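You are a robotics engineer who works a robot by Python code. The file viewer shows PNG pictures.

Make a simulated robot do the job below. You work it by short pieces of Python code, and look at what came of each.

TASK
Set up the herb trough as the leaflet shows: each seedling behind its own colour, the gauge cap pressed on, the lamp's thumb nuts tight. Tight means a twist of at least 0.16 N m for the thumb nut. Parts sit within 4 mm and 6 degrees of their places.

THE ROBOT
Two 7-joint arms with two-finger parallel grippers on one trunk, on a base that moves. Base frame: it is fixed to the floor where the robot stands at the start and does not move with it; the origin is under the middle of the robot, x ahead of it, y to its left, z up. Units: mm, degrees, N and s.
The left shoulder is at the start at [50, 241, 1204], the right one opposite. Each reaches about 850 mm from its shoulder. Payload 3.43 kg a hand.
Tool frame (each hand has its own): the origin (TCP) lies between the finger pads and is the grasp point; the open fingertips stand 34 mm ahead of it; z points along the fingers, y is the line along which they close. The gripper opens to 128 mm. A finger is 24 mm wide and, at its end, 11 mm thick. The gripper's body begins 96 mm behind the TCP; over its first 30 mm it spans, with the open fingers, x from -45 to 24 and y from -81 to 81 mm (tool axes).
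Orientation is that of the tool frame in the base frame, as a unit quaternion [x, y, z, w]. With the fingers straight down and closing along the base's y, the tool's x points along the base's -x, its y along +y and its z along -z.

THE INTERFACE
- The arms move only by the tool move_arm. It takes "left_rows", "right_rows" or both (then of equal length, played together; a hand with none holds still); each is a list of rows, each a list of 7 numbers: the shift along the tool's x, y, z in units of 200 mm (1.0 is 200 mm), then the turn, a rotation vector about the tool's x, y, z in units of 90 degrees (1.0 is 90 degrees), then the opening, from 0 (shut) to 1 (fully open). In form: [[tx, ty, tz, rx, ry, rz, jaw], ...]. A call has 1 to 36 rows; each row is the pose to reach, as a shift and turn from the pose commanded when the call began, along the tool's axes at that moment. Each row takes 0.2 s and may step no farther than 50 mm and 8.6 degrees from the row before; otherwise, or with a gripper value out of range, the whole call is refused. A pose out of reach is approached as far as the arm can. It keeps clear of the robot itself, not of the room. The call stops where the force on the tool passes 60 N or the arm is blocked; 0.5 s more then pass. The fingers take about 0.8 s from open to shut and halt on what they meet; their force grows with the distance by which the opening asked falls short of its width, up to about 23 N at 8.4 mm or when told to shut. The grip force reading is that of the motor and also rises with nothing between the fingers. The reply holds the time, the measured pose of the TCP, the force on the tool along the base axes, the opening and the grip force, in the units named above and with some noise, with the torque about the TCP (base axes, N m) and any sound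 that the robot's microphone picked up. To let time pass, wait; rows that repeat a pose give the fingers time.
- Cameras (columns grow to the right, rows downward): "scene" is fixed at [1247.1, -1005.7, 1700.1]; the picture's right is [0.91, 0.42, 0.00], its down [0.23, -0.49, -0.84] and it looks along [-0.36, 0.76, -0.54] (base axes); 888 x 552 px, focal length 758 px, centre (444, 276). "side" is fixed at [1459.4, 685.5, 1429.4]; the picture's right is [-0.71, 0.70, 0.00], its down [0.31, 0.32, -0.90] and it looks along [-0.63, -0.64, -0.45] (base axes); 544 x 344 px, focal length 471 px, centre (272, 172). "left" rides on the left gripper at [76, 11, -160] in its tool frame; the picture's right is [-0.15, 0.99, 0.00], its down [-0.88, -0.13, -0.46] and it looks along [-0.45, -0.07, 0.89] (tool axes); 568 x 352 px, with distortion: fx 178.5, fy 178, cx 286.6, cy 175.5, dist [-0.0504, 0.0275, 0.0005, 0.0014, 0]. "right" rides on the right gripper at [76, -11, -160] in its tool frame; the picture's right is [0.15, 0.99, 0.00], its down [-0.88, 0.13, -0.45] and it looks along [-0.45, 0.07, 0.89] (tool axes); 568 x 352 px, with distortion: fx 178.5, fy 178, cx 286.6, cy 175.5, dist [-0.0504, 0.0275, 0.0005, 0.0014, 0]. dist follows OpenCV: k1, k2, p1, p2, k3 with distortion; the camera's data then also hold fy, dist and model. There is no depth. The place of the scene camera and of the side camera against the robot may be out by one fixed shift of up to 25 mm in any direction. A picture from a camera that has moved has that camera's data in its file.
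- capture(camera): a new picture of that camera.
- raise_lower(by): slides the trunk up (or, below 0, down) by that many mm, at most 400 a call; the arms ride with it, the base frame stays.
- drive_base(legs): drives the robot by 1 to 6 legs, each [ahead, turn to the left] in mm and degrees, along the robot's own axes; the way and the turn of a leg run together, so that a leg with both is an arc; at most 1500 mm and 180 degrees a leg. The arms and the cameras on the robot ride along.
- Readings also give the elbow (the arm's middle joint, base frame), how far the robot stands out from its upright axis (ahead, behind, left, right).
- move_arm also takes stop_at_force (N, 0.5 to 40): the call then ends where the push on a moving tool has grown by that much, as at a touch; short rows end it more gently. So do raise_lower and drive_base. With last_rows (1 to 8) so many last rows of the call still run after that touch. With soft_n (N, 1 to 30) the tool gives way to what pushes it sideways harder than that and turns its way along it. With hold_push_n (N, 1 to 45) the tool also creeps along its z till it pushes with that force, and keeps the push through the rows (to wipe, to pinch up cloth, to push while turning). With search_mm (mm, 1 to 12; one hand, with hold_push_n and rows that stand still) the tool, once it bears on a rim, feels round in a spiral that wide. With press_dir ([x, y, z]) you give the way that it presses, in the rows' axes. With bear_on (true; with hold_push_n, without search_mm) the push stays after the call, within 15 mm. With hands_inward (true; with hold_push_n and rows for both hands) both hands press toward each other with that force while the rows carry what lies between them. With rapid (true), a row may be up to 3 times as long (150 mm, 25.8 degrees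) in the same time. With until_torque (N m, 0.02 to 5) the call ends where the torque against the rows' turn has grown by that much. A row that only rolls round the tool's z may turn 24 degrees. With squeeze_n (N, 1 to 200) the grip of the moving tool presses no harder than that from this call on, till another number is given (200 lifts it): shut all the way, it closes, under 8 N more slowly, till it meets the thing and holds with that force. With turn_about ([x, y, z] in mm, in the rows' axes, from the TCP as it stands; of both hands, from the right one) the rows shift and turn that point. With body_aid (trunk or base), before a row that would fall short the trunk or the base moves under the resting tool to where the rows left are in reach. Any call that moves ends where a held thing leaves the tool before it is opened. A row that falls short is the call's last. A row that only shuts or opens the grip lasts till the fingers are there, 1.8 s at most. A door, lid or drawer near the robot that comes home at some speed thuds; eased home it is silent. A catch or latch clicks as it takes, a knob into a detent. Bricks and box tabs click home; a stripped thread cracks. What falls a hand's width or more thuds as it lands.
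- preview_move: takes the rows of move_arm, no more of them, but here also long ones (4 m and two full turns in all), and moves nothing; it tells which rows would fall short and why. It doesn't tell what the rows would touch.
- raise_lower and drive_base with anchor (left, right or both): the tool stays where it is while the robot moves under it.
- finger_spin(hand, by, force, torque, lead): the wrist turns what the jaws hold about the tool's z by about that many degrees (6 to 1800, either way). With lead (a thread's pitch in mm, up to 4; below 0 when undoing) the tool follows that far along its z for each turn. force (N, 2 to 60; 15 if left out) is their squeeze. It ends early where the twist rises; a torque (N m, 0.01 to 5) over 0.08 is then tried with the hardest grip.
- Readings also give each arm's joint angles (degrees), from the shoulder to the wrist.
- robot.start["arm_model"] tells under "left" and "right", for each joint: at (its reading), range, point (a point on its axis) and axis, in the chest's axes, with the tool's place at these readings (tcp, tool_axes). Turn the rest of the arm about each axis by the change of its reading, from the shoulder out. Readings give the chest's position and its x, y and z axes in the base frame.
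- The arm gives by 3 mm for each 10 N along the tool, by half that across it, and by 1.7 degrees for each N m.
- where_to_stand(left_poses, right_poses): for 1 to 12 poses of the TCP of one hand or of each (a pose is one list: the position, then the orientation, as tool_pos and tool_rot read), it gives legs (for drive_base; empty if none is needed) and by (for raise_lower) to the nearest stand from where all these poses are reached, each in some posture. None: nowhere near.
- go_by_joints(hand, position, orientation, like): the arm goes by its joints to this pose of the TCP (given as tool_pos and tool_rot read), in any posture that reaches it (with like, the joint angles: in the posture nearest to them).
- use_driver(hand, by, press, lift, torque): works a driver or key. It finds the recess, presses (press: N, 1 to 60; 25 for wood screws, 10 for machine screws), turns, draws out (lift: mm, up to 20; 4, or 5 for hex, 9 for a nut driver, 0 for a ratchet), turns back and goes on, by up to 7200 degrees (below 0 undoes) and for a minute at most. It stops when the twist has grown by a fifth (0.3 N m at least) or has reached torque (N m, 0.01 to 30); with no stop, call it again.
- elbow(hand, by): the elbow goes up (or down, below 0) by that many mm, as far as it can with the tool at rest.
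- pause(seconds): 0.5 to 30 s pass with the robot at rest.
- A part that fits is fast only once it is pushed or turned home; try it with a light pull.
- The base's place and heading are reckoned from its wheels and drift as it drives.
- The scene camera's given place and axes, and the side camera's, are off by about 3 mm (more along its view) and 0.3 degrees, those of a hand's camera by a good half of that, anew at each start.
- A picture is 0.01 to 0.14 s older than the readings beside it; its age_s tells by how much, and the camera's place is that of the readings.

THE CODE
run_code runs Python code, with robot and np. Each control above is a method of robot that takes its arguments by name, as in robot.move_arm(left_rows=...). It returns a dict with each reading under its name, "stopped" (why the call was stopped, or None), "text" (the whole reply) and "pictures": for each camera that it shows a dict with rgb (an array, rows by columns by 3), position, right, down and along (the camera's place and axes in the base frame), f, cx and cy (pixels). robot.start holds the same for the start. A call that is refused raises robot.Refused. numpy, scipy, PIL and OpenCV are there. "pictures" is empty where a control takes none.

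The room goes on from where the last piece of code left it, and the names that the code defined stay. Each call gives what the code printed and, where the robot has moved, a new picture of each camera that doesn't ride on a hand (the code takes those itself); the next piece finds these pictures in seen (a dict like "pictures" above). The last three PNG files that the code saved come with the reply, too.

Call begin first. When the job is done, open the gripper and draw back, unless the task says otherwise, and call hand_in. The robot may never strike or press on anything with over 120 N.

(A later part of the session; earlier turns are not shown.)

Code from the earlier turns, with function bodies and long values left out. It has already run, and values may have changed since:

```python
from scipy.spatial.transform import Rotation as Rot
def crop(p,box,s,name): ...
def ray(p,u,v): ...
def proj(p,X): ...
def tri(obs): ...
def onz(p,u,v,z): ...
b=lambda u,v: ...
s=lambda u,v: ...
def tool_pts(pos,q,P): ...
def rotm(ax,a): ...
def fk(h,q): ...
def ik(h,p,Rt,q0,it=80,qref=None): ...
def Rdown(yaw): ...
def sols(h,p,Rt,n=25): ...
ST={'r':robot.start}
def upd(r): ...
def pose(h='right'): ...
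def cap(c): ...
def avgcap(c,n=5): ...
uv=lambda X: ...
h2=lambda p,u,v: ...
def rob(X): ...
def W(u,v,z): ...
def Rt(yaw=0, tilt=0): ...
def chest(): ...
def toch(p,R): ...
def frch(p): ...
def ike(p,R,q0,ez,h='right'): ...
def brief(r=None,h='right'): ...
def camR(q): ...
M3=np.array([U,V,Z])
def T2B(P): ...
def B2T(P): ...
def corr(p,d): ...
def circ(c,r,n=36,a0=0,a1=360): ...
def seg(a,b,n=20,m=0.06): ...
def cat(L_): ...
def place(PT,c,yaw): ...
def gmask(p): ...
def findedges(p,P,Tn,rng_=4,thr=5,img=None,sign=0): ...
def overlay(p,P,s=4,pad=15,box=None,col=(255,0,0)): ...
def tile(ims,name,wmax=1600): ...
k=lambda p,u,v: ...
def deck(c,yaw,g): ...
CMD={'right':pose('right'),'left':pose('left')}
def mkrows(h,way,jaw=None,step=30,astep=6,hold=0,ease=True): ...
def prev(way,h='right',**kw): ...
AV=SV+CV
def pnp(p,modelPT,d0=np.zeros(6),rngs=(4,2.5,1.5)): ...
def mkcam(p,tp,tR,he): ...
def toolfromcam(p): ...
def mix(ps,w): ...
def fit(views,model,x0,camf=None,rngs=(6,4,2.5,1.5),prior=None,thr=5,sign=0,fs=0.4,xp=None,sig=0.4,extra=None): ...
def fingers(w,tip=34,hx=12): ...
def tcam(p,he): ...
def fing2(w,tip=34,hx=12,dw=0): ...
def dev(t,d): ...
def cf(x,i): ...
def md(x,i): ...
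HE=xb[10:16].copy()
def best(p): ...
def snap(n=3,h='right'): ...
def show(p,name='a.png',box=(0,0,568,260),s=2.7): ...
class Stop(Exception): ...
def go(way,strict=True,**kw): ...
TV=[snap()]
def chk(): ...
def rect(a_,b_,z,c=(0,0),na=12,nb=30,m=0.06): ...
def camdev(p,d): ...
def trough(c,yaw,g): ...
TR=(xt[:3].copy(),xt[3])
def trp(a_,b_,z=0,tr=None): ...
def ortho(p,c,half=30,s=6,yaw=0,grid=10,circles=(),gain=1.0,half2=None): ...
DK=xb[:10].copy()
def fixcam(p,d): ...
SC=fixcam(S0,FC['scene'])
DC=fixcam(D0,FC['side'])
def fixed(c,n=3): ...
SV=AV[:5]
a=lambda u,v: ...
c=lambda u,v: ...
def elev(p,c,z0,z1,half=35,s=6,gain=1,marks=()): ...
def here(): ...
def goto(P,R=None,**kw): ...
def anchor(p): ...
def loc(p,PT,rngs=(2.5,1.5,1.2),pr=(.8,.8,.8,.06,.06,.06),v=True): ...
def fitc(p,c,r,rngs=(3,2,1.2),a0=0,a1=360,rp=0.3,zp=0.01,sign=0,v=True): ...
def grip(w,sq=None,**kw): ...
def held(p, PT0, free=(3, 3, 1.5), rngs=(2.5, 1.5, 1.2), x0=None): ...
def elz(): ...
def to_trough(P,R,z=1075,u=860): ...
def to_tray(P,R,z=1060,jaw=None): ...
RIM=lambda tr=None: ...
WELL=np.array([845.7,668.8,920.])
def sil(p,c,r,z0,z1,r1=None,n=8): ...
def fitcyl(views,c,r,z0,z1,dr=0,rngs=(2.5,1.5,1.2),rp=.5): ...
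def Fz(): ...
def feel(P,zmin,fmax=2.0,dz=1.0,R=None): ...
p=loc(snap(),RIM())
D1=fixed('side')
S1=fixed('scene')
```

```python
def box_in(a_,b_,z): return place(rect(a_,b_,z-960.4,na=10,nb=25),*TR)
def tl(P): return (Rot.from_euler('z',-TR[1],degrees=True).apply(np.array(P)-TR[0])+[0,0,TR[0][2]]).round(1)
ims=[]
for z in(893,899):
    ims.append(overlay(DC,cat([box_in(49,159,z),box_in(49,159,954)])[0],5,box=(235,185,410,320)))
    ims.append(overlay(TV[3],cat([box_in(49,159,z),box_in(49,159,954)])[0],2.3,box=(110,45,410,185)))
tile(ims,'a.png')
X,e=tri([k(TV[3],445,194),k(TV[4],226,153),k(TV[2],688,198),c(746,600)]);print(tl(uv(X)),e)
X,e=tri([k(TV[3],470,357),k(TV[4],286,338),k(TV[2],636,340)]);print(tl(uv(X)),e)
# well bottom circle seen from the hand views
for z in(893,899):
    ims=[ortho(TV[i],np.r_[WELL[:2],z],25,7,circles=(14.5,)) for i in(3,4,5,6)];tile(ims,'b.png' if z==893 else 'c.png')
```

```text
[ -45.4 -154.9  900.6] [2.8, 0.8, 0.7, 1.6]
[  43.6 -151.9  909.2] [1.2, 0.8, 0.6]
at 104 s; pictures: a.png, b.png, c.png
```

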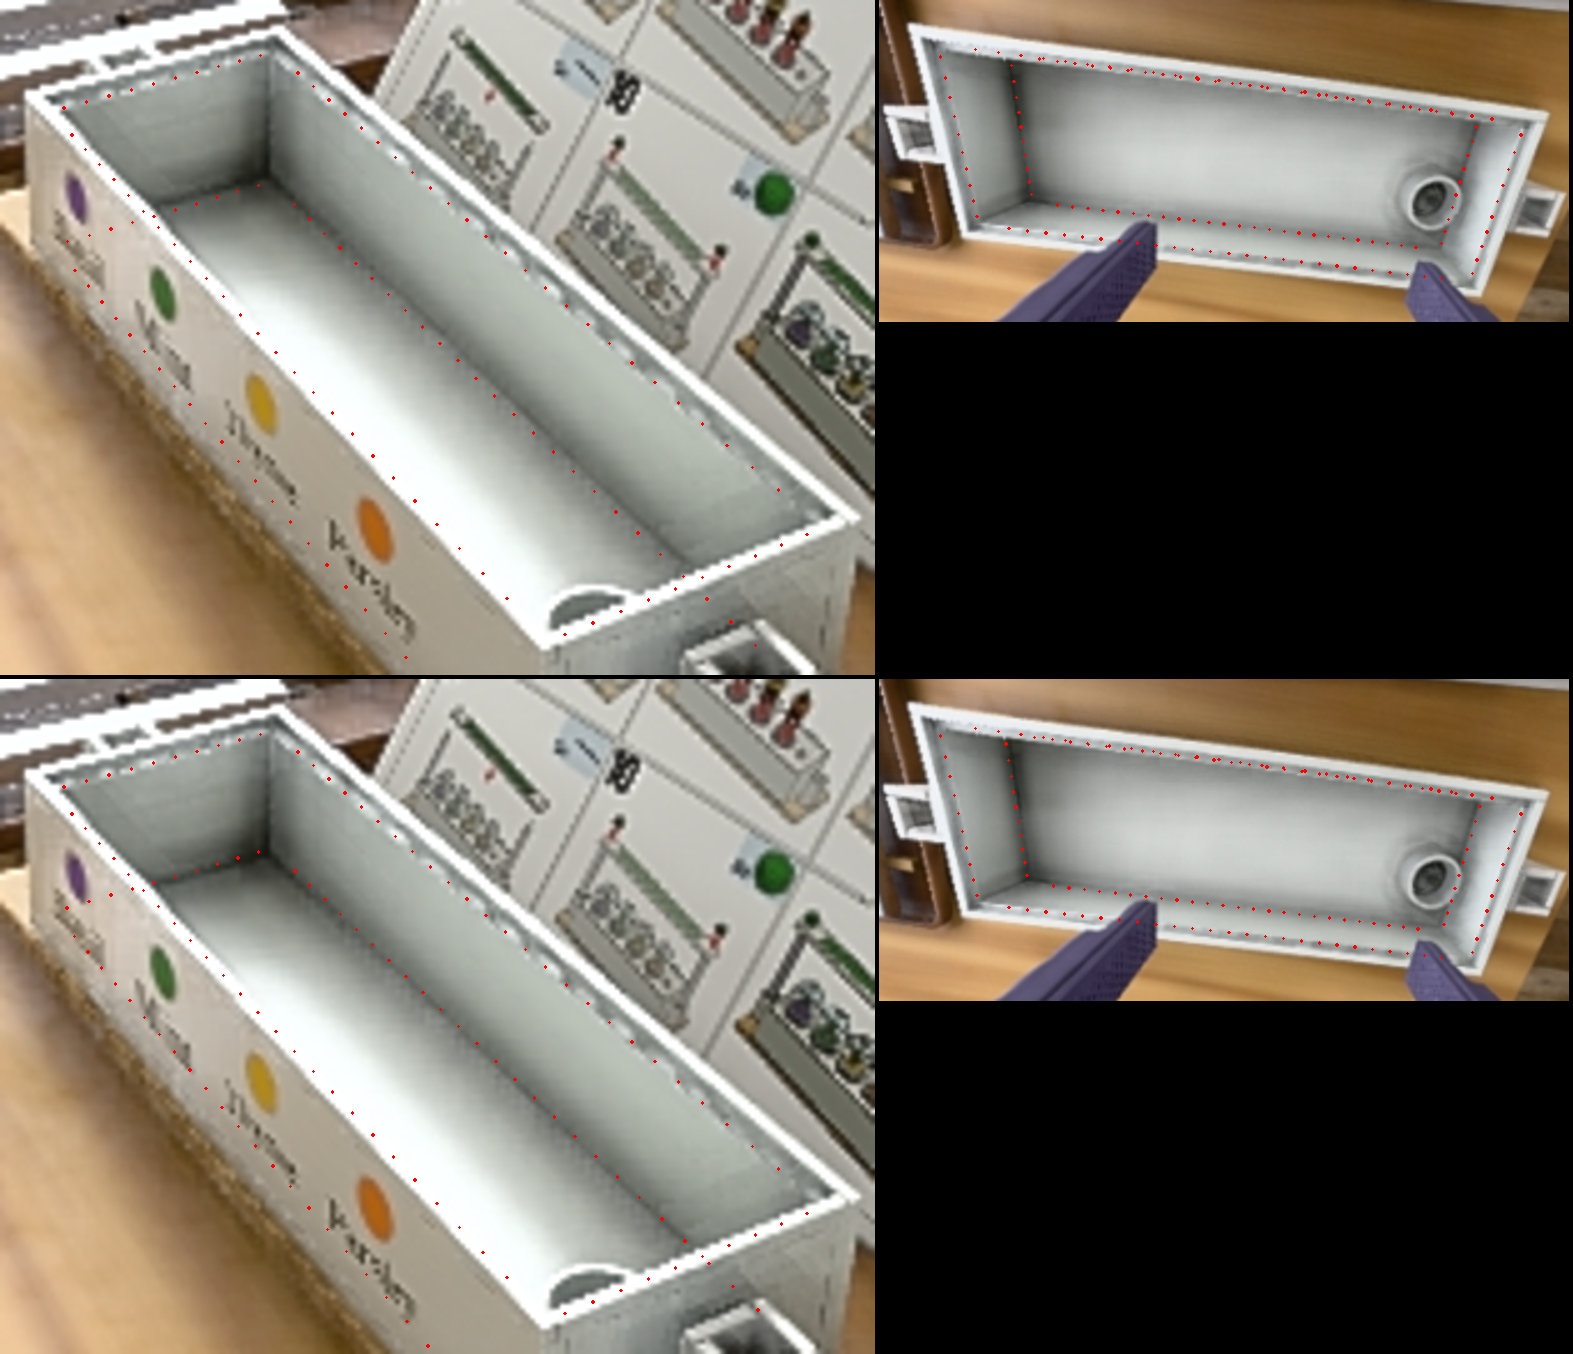

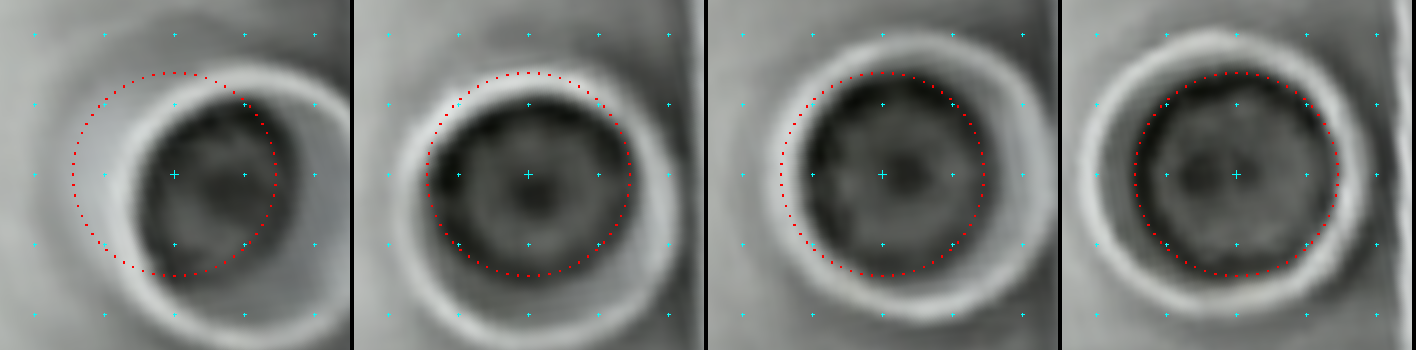

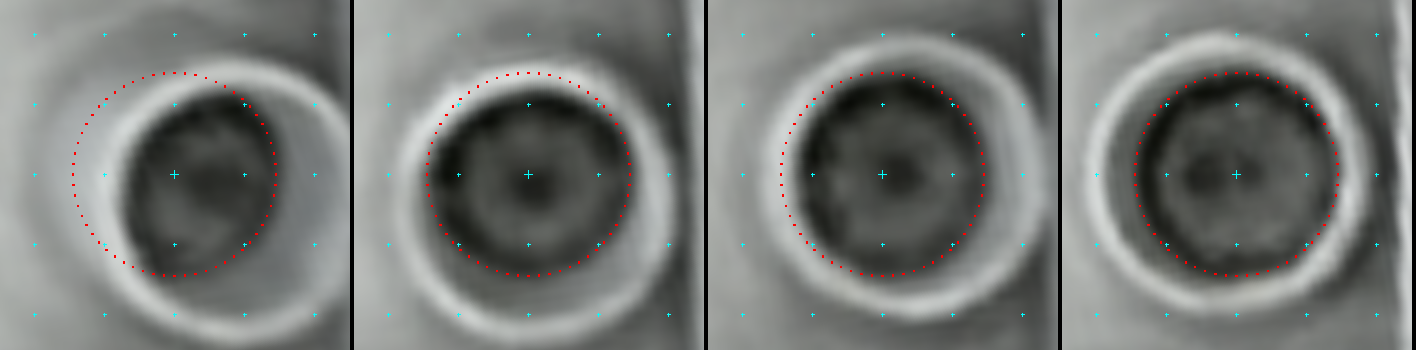

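```python
def dl(P): return (Rot.from_euler('z',-DK[3],degrees=True).apply(np.array(P)-DK[:3])).round(1)
def dp(a_,b_,z=0): return place((np.array([[a_,b_,z]],float),np.zeros((1,3))),DK[:3],DK[3])[0][0]
def boxe(c,ha,hb,z0,z1):
    L_=[rect(ha,hb,z1,c,5,14),rect(ha,hb,z0,c,5,14)]+[seg([c[0]+i*ha,c[1]+j*hb,z0],[c[0]+i*ha,c[1]+j*hb,z1],5) for i in(-1,1) for j in(-1,1)]
    return cat(L_)
H_=place(boxe((-44,0),5,30,0,18),DK[:3],DK[3])
ims=[overlay(q,H_[0],s_,8) for q,s_ in((SC,9),(DC,14),(SV[2],8),(SV[3],8),(SV[4],8),(AV[8],6))]
ims+=[ortho(q,dp(8,134,7),16,10,DK[3],5,circles=(5,9)) for q in(SV[0],SV[2],SV[3],AV[6])]+[elev(q,dp(8,134,0),885,917,16,10) for q in(SC,DC)]
tile(ims,'a.png')
for yw in(-90,90):
    q=np.array([30,140,-100,120,130,-30,70 if yw<0 else -100.])
    for n,P,ez in[('hover',(680,84,1020),200),('hover',(608,84,1000),200),('pick',(608,84,938),200),('mid',(800,250,1060),180),('mid',(800,420,1060),180),('place',(797,533,1000),180)]:
        q,e,el=ike(T2B(P),Rt(yw),q,ez);print(yw,n,q.round(),round(e,1),el)
```

```text
-90 hover [ 105.  144.  -84.  115.   85. -112.  105.] 16.7 [ 424.5   34.8 1164.9]
-90 hover [  97.  144.  -89.  119.   88. -112.  110.] 67.4 [ 420.6   30.7 1194.4]
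-90 pick [  14.  144. -106.  127.  161.  -16.   51.] 3.7 [ 540.9  153.5 1455.1]
-90 mid [ 29. 133. -50. 113. 121. -67. 123.] 0.0 [ 556.5  111.2 1404.7]
-90 mid [ -4. 126.  -8. 113. 121. -67. 150.] 0.0 [ 646.9  185.2 1404.6]
-90 place [-35. 138.  13. 105. 126. -54. 160.] 0.0 [ 696.7  305.2 1404.6]
90 hover [  12.  144.  -91.  108.  161.  -45. -120.] 37.8 [ 552.2  164.1 1458.3]
90 hover [  11.  144. -100.  118.  161.  -34. -126.] 51.8 [ 553.4  165.7 1459. ]
90 pick [  14.  144. -106.  127.  161.  -16. -129.] 3.7 [ 540.8  153.5 1455. ]
90 mid [ 29. 133. -50. 113. 121. -67. -57.] 0.0 [ 556.4  111.2 1404.7]
90 mid [ -4. 126.  -8. 113. 121. -67. -30.] 0.0 [ 646.9  185.1 1404.6]
90 place [-35. 138.  13. 105. 126. -54. -20.] 0.0 [ 696.7  305.1 1404.6]
at 104 s; pictures: a.png
```

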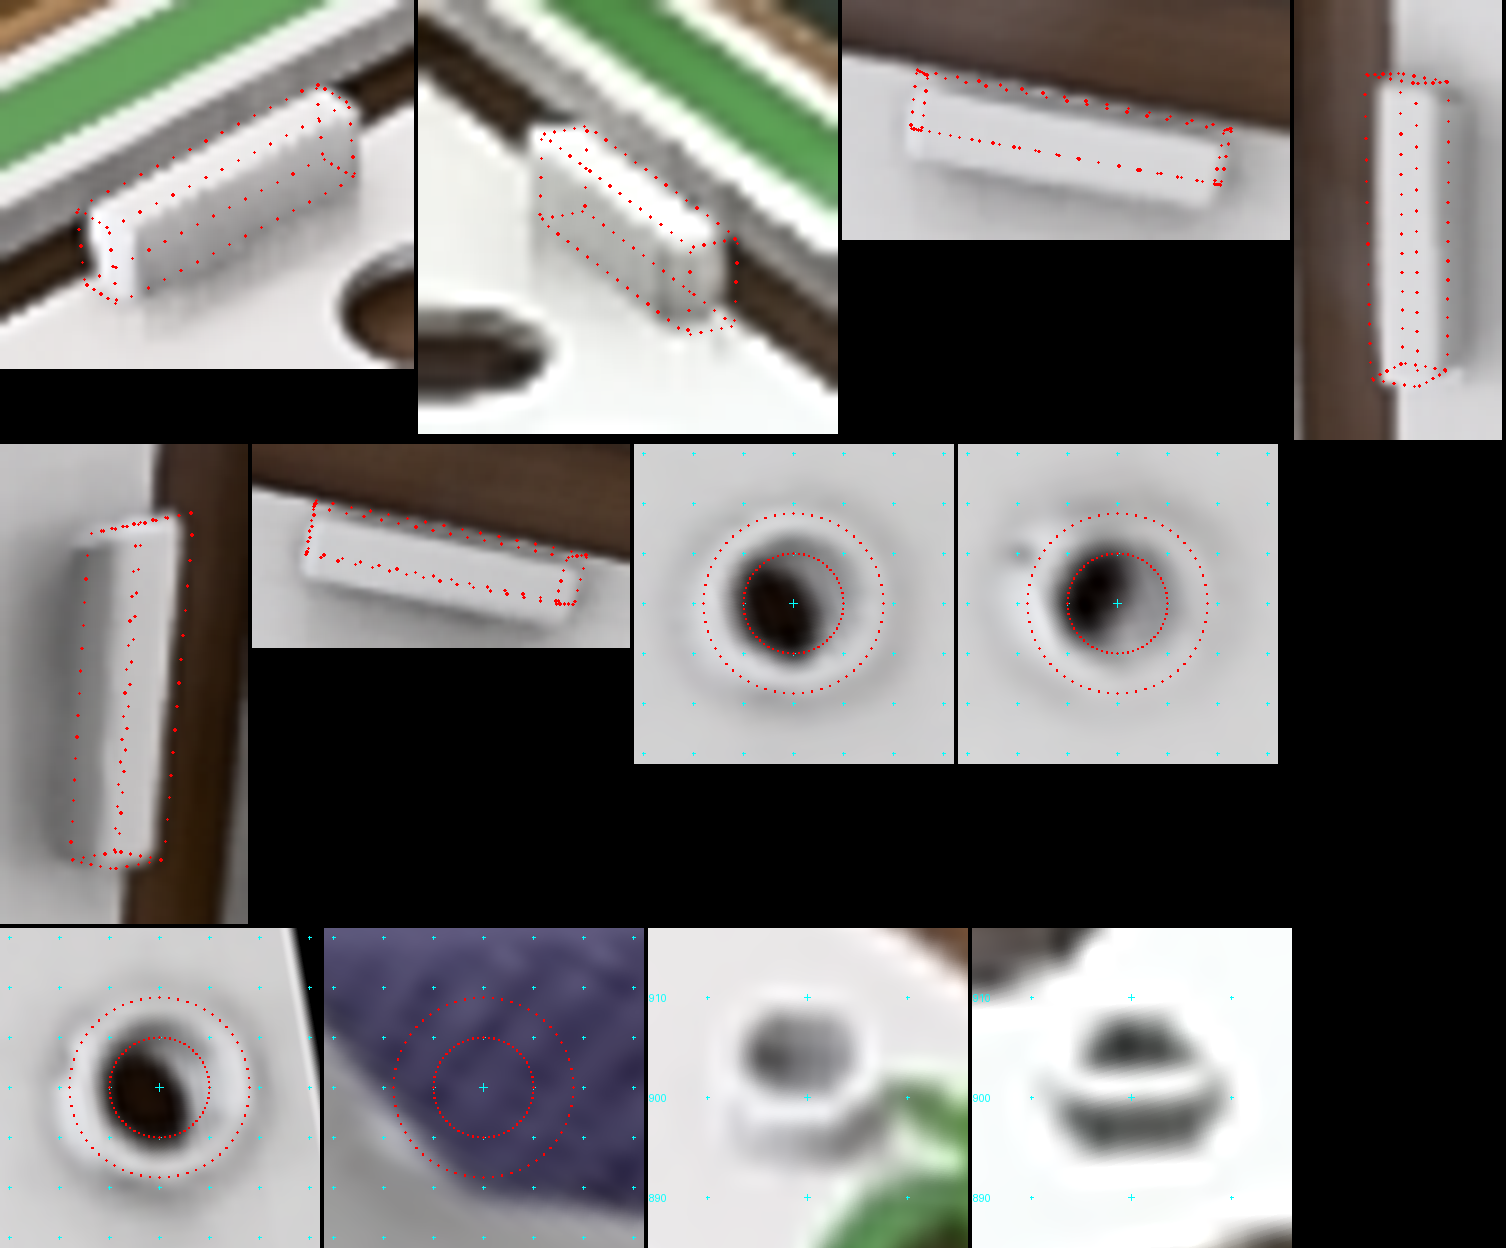

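```python
G=[np.eye(3),np.zeros(3)]   # reckoned frame -> my fixed frame
def upd(r):
    if 'right_tool_pos' not in r: return r
    if r.get('_g'): return r
    r=dict(r);r['_g']=True;R,t=G
    for h in('left','right'):
        for k_ in('_tool_pos','_elbow'): r[h+k_]=R@np.array(r[h+k_])+t
        for k_ in('_ft_force','_torque'): r[h+k_]=R@np.array(r[h+k_])
        r[h+'_tool_rot']=Rot.from_matrix(R@Rot.from_quat(r[h+'_tool_rot']).as_matrix()).as_quat()
    r['chest position']=(R@np.array(r['chest position'])+t).round(1)
    x,y,hd=r['robot x, y, heading'];P=R@np.array([x,y,0])+t;r['robot x, y, heading']=[P[0],P[1],hd+np.degrees(np.arctan2(R[1,0],R[0,0]))]
    pics={}
    for c_,p in (r.get('pictures') or {}).items():
        p=dict(p)
        if c_ in('left','right'):
            p['position']=R@p['position']+t
            for k_ in('right','down','along'): p[k_]=R@p[k_]
        pics[c_]=p
    r['pictures']=pics;ST['r']=r;return r
def resync():
    cap('right');CMD['right']=pose('right');CMD['left']=pose('left')
def gcam(p,d,c0):
    Rz=Rot.from_euler('z',d[3],degrees=True).as_matrix();t=T2B(d[:3])+c0-Rz@c0
    return mkcam(p,Rz@p['tp']+t,Rz@p['tR'],HE),Rz,t
def reframe(views,PTs,rngs=(8,5,3,1.5,1.2)):
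    c0=T2B([700,200,0])
    d,e=fit(views,lambda x,i:PTs[i],np.zeros(4),camf=lambda x,i:gcam(views[i],x,c0)[0],prior=[10,10,1,1.5],rngs=rngs,sig=0.6)
    print('reframe',d.round(2),e);_,Rz,t=gcam(views[0],d,c0)
    G[0],G[1]=Rz@G[0],Rz@G[1]+t
    for h in CMD: CMD[h]=(Rz@CMD[h][0]+t,Rz@CMD[h][1])
    cap('right');return [gcam(v_,d,c0)[0] for v_ in views]
to_tray([810,270,1080],Rt(25),z=1080)
r=upd(robot.drive_base(legs=[[0,-27]]));brief(r);print(r['robot x, y, heading']);resync()
goto([690,84,1060],Rt(0),hold=1,jaw=1.0)
p=snap();DPT=deck(DK[:3],DK[3],DK[4:10]);overlay(p,DPT[0],4).save('a.png')
```

```text
t=108.8 uvz=[ 808.4  268.5 1078.2] yaw=24.8 z=[-0.007  0.002 -1.   ] F=[ 0.3 -0.2  0.5] T=[-0.   -0.02  0.01] w=60.5 gf=0.1 el=[ 614.   78. 1187.] q=[ 120.  108.  -95.  110.   90. -115.   23.] chz=1226.0 stop=None
t=110.9 uvz=[ 662.4   37.7 1079. ] yaw=-1.1 z=[-0.004  0.001 -1.   ] F=[ 0.2 -0.8  0.7] T=[0.01 0.03 0.  ] w=60.5 gf=0.1 el=[ 401.  -43. 1186.] q=[ 120.  108.  -95.  110.   90. -115.   23.] chz=1226.0 stop=None
[np.float64(371.6), np.float64(372.5), np.float64(1.3)]
t=112.1 uvz=[ 689.4   85.  1060.7] yaw=0.1 z=[ 0.004  0.003 -1.   ] F=[-0.1  0.3  0.1] T=[ 0.03 -0.01 -0.02] w=127.7 gf=0.1 el=[ 430.  -41. 1211.] q=[ 114.  102.  -97.  112.   92. -106.   30.] chz=1231.1 stop=None
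at 112 s; pictures: scene, side, a.png
```

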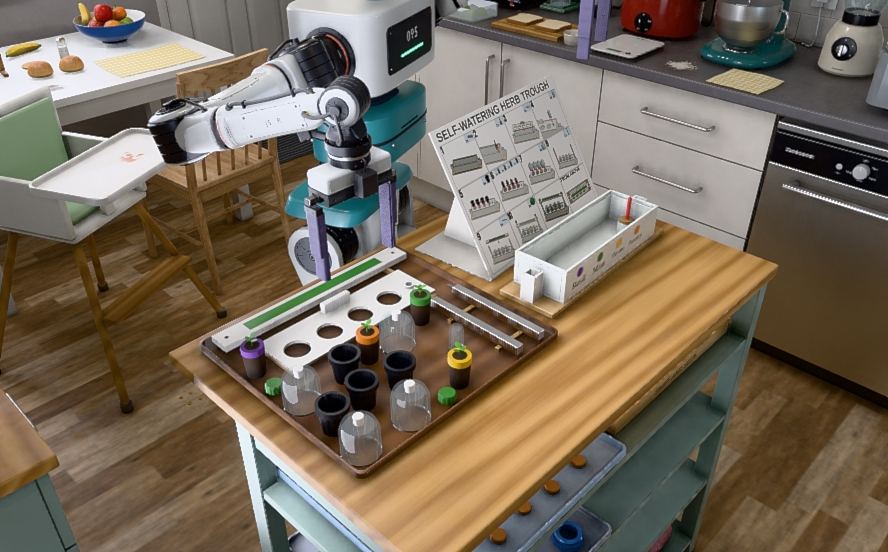

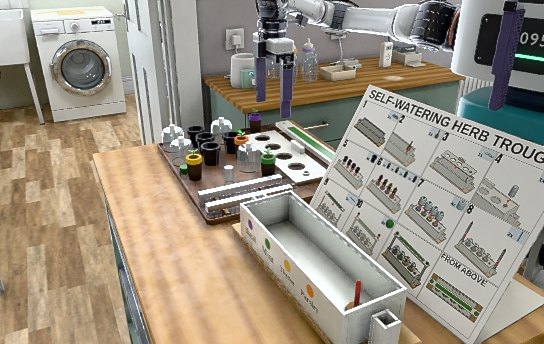

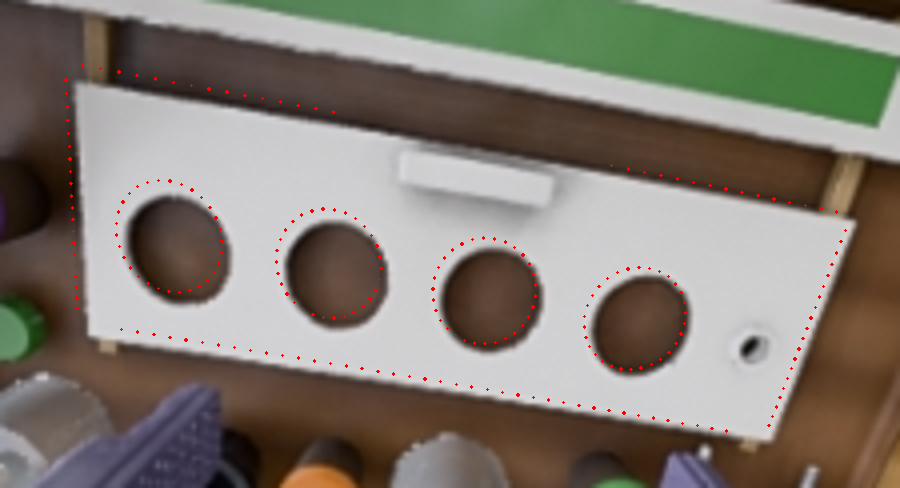

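```python
reframe([p],[DPT])
HD=dp(-41.5,0);print(HD)
way=[(T2B([HD[0]+20,HD[1],1030]),Rt(-90+DK[3])),(T2B([HD[0],HD[1],985]),None)]
prev(way+[(T2B([HD[0],HD[1],938]),None)])
go(way,jaw=30/128,hold=1)
p=loc(snap(),DPT);print(B2T(p['tp']).round(1))
overlay(p,cat([DPT,place(boxe((-41.5,0),5,29,0,18),DK[:3],DK[3])])[0],5,box=(200,0,420,230)).save('a.png')
```

```text
reframe [-2.52 -4.29  0.23 -0.7 ] [(230, 0.09)]
[611.29372023  83.86810281 898.43839014]
every row is in reach
t=116.8 uvz=[609.   84.5 984.3] yaw=-91.7 z=[-0.002  0.001 -1.   ] F=[-1.1  0.1 -0.7] T=[0.   0.   0.01] w=40.1 gf=0.1 el=[ 341.  -46. 1194.] q=[ 104.  117. -100.  128.   86.  -95.  121.] chz=1229.2 stop=None
loc [-2.28 -1.85  0.69  0.01  0.02 -0.05] [(132, 0.18)]
[608.8  84.2 985.7]
at 117 s; pictures: scene, side, a.png
```

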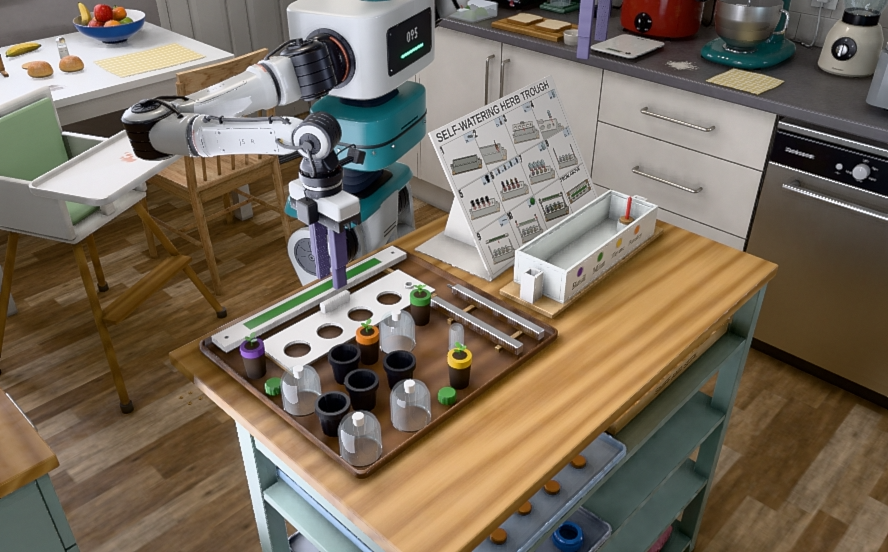

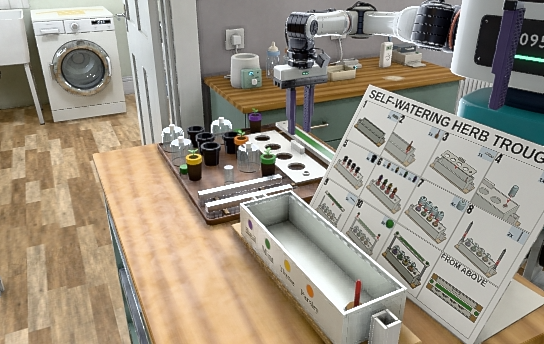

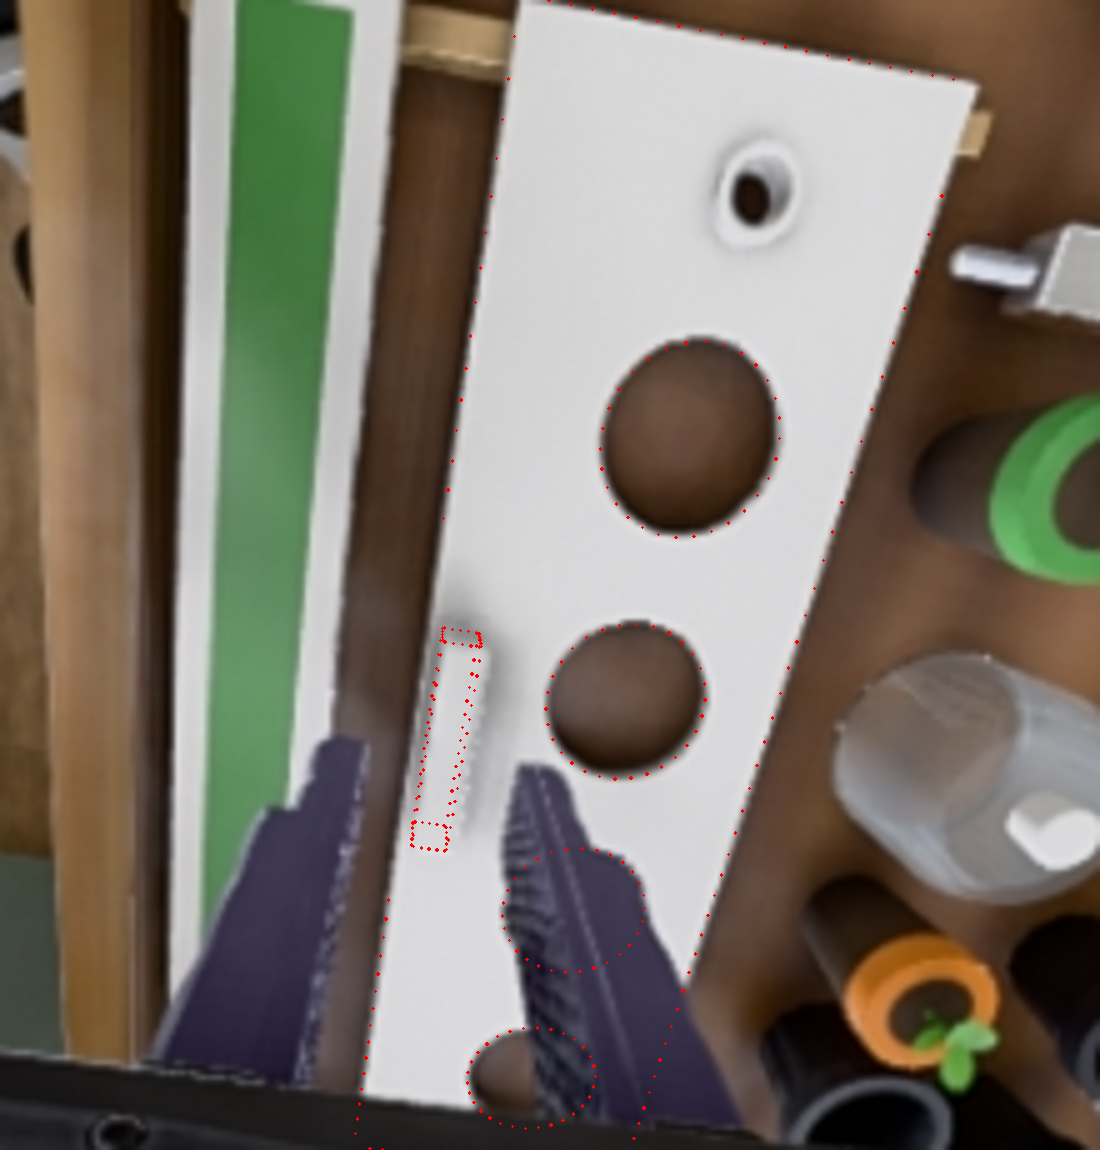

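```python
anchor(p);HD=dp(-40.8,0)
ortho(p,dp(-41,0,18),16,12,DK[3],5,half2=40).save('b.png')
goto([HD[0],HD[1],958],Rt(-90+DK[3]),jaw=24/128,hold=2,squeeze_n=200)
p=loc(snap(),DPT);anchor(p);print(B2T(p['tp']).round(1))
goto([HD[0],HD[1],937.5],Rt(-90+DK[3]),stop_at_force=5,hold=2)
p=loc(snap(),DPT);anchor(p);print(B2T(p['tp']).round(1))
grip(0)
p=snap();overlay(p,DPT[0],4,box=(200,0,420,230)).save('a.png')
```

```text
t=117.9 uvz=[613.   83.8 958.3] yaw=-91.7 z=[-0.002  0.001 -1.   ] F=[ 0.2 -0.4 -0.4] T=[-0.    0.01  0.03] w=24.2 gf=0.0 el=[ 343.  -48. 1199.] q=[ 102.  116. -105.  127.   83.  -90.  121.] chz=1229.2 stop=None
loc [-0.68 -1.09 -0.88  0.01  0.01 -0.04] [(97, 0.17)]
[613.3  84.4 957.4]
t=119.3 uvz=[611.2  83.5 938. ] yaw=-91.0 z=[ 0.004 -0.005 -1.   ] F=[ 0.6 -0.2 -0.1] T=[-0.02 -0.01  0.  ] w=24.2 gf=0.1 el=[ 345.  -50. 1196.] q=[ 103.  117. -111.  127.   79.  -86.  121.] chz=1232.2 stop=None
loc [-1.64 -2.23 -0.4   0.01  0.01 -0.02] [(90, 0.16)]
[611.9  83.  936.8]
t=120.5 uvz=[611.3  83.6 938.1] yaw=-91.0 z=[ 0.005 -0.004 -1.   ] F=[ 1.1  0.3 -0.4] T=[ 0.02 -0.   -0.02] w=11.4 gf=22.7 el=[ 345.  -50. 1196.] q=[ 103.  117. -111.  127.   79.  -86.  121.] chz=1232.2 stop=None
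at 121 s; pictures: scene, side, b.png, a.png
```

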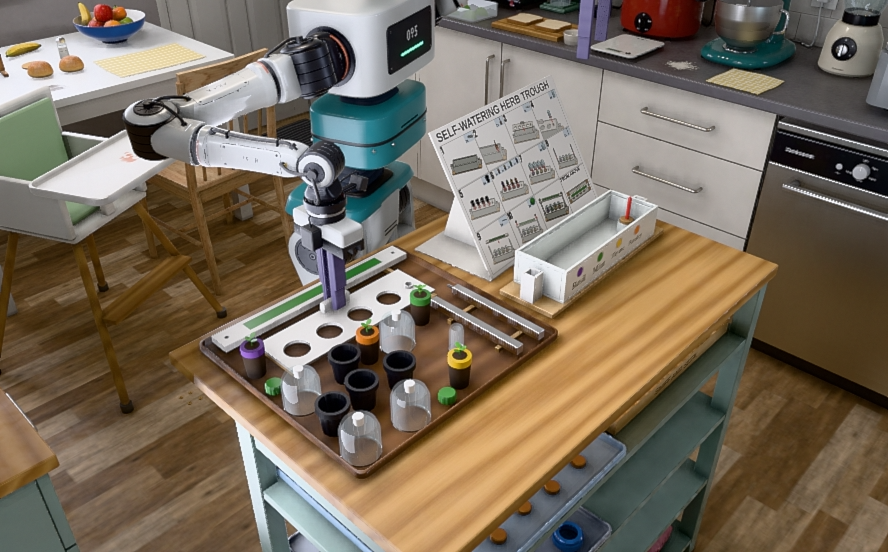

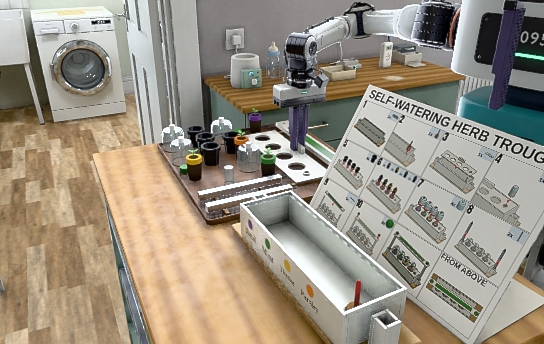

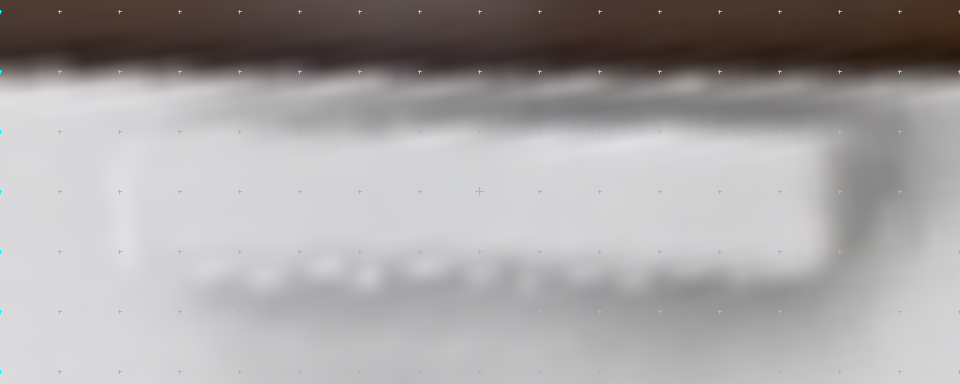

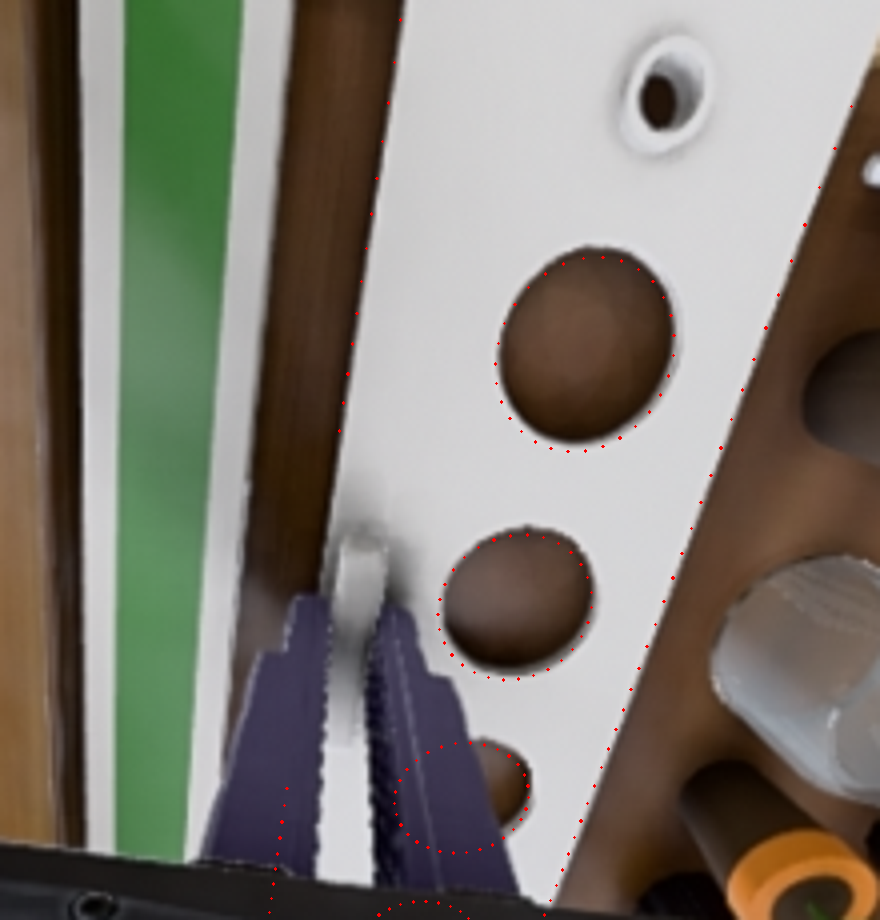

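```python
def xf6(PT,x):
    R=Rot.from_rotvec(np.radians(x[3:6])).as_matrix();return PT[0]@R.T+x[:3],PT[1]@R.T
DECK0=deck(np.zeros(3),0,DK[4:10])
def deckfit(p,x0,extra=()):
    vs_=[p]+list(extra)
    x,e=fit(vs_,lambda x,i:xf6(DECK0,x),x0,prior=[5,5,5,3,3,3],rngs=(4,2.5,1.5,1.2));return x,e
def inhand(p,x):
    R=Rot.from_rotvec(np.radians(x[3:6])).as_matrix();tR=M3@p['tR'];tp=B2T(p['tp'])
    return tR.T@(x[:3]-tp),tR.T@R
def topose(ih,P,R):
    tR=R@ih[1].T;return np.array(P)-tR@ih[0],M3.T@tR
def fromtool(ih,tp,tR):
    tR=M3@tR;return np.r_[B2T(tp)+tR@ih[0],np.degrees(Rot.from_matrix(tR@ih[1]).as_rotvec())]
x,e=deckfit(p,np.r_[DK[:3],0,0,DK[3]]);ih0=inhand(p,x);print(x.round(2),e,ih0[0].round(2))
h=here();goto(h+[-2,0,14],step=5,hold=3)
p=snap();x,e=deckfit(p,fromtool(ih0,p['tp'],p['tR']));ih=inhand(p,x);print(x.round(2),e,ih[0].round(2))
overlay(p,xf6(DECK0,x)[0],4,box=(200,0,420,230)).save('a.png')
```

```text
[653.62  85.01 898.01  -0.39  -1.01  -1.08] [(105, 0.1)] [ 0.61 39.85 39.16]
t=122.2 uvz=[611.4  85.  951.9] yaw=-91.0 z=[ 0.004 -0.005 -1.   ] F=[-0.3  0.2 -1.9] T=[-0.01  0.04  0.02] w=11.4 gf=23.6 el=[ 338.  -45. 1198.] q=[ 104.  117. -108.  127.   81.  -89.  121.] chz=1232.2 stop=None
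[651.97  85.27 912.18  -0.26  -1.25  -0.98] [(100, 0.08)] [ 0.65 39.96 39.68]
at 122 s; pictures: scene, side, a.png
```

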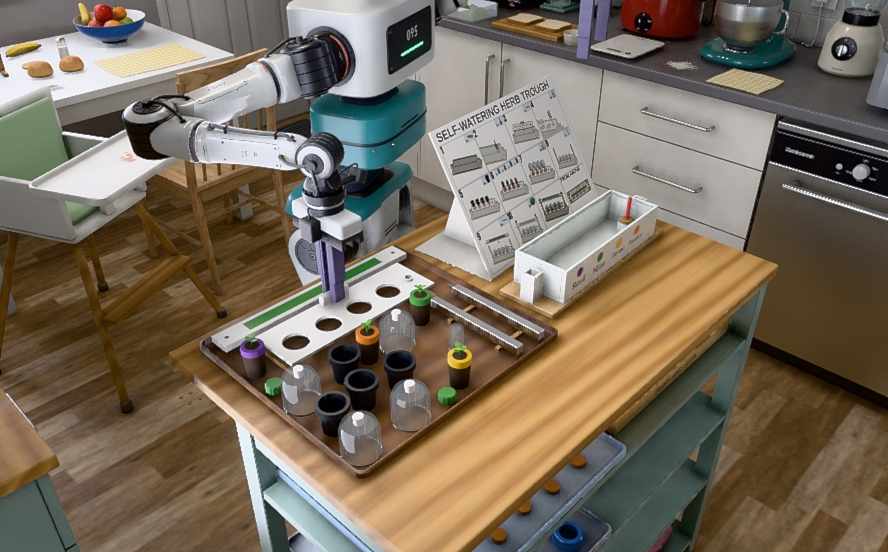

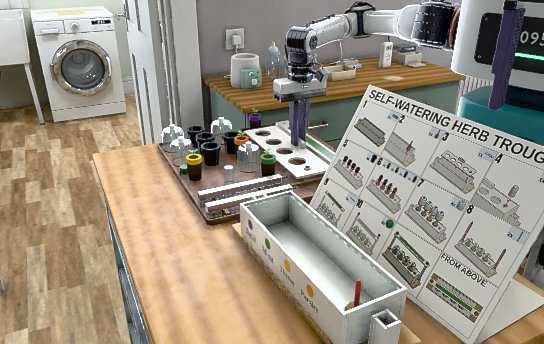

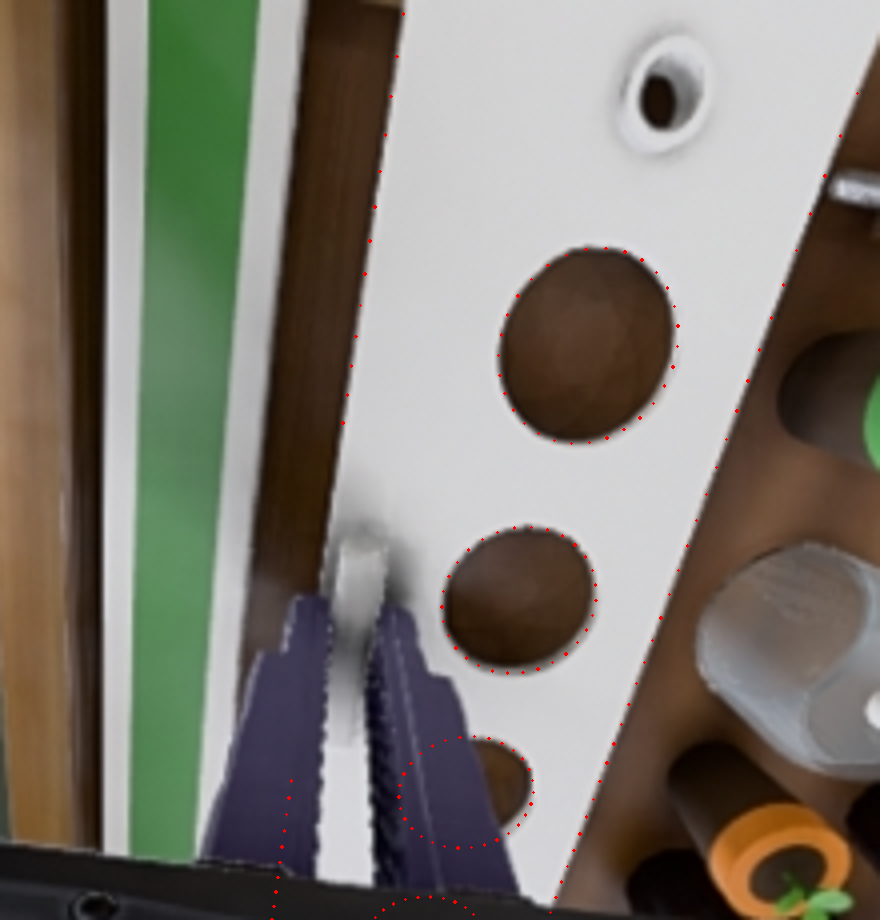

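```python
h=here();Rd=CMD['right'][1]
goto([h[0],h[1],1000],step=12,show=False)
goto([h[0],h[1],1055],show=False)
goto([815,h[1]+30,1055],step=25)
goto([815,380,1055],step=25)
if elz()<1280: r=upd(robot.elbow(hand='right',by=float(1300-elz())));brief(r)
Pd,Rd=topose(ih,trp(0,0,50),Rot.from_euler('z',TR[1],degrees=True).as_matrix())
Rd=Rt(-90+TR[1]-0.1)
print(Pd);prev([(T2B(Pd),Rd),(T2B(Pd-[0,0,55]),Rd)])
```

```text
t=127.6 uvz=[ 816.9  110.7 1056.9] yaw=-91.0 z=[ 0.005 -0.004 -1.   ] F=[-0.7  1.  -1.6] T=[-0.03  0.01 -0.04] w=11.4 gf=22.7 el=[ 540.    7. 1240.] q=[  92.   78.  -82.   84.   89. -100.  116.] chz=1231.6 stop=None
t=130.6 uvz=[ 817.4  380.2 1056.9] yaw=-91.2 z=[ 0.001  0.004 -1.   ] F=[ 0.5 -0.3 -2.1] T=[-0.02  0.1  -0.03] w=11.4 gf=22.8 el=[ 648.  138. 1247.] q=[ 94.  46. -84.  86.  92. -98. 150.] chz=1232.2 stop=None
t=131.8 uvz=[ 817.7  380.3 1057.2] yaw=-90.9 z=[ 0.002  0.003 -1.   ] F=[ 0.5  0.1 -0.6] T=[-0.    0.04 -0.01] w=11.4 gf=23.2 el=[ 641.  135. 1300.] q=[ 108.   45. -106.   86.  103.  -88.  148.] chz=1233.2 stop=None
[ 801.81160601  532.74958132 1050.82254994]
every row is in reach
at 132 s; pictures: scene, side
```

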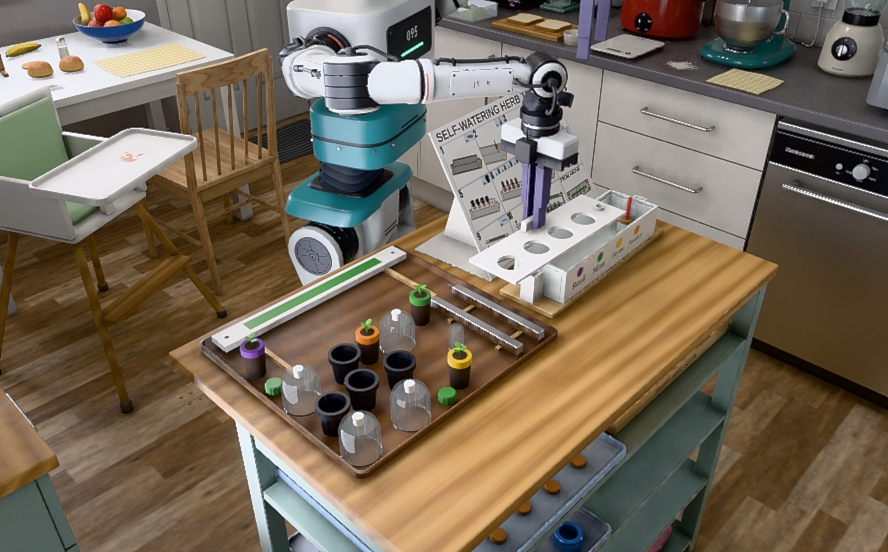

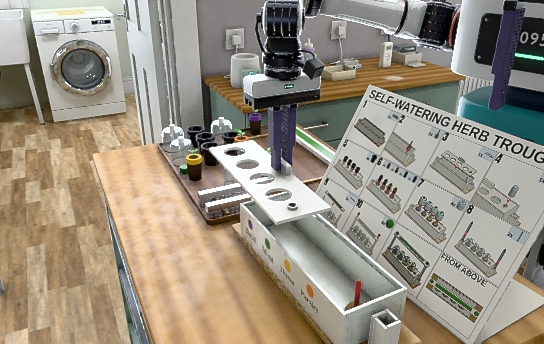

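```python
go([(T2B([Pd[0],Pd[1],1055]),Rd),(T2B([Pd[0],Pd[1],1040]),Rd)],hold=2,step=25);chk()
p=snap();D1=fixed('side');S1=fixed('scene')
def deckvis(cam):
    g=DK[4:10];a_,b_=g[4],g[5]
    H=[circ([g[0],g[1]+g[2]*k_,0],g[3],24) for k_ in range(4)]
    return cat(H+[seg([-a_,-b_,0],[-a_,-50,0],12),seg([-a_,60,0],[-a_,b_,0],12)]+([seg([-a_,b_,0],[a_,b_,0],12)] if cam=='scene' else [seg([-a_,-b_,0],[a_,-b_,0],12)]))
x0=fromtool(ih,p['tp'],p['tR']);print(x0.round(2))
xs,e=fit([S1,D1],lambda x,i:xf6(deckvis(('scene','side')[i]),x),x0,prior=[5,5,5,2,2,2],rngs=(3,2,1.2));print(xs.round(2),e,'target',TR)
tile([overlay(S1,xf6(DECK0,xs)[0],5,25),overlay(D1,xf6(DECK0,xs)[0],4.5,25)],'a.png')
overlay(p,RIM()[0],4,box=(200,0,460,230)).save('b.png')
```

```text
t=134.2 uvz=[ 803.2  530.9 1043.9] yaw=-89.4 z=[ 0.002  0.006 -1.   ] F=[-0.5 -0.8 -1.7] T=[ 0.01  0.04 -0.03] w=11.4 gf=22.6 el=[ 668.  264. 1299.] q=[ 104.   22. -104.   72.  105.  -85.  156.] chz=1233.7 stop=None
[ 842.52  536.96 1003.81    0.4    -1.13    0.73]
[ 843.39  531.98 1002.93    0.63    0.61    0.71] [(112, 0.12), (120, 0.19)] target (array([840.99214505, 534.59468478, 960.40582576]), np.float64(1.4251421120547814))
at 134 s; pictures: scene, side, a.png, b.png
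```

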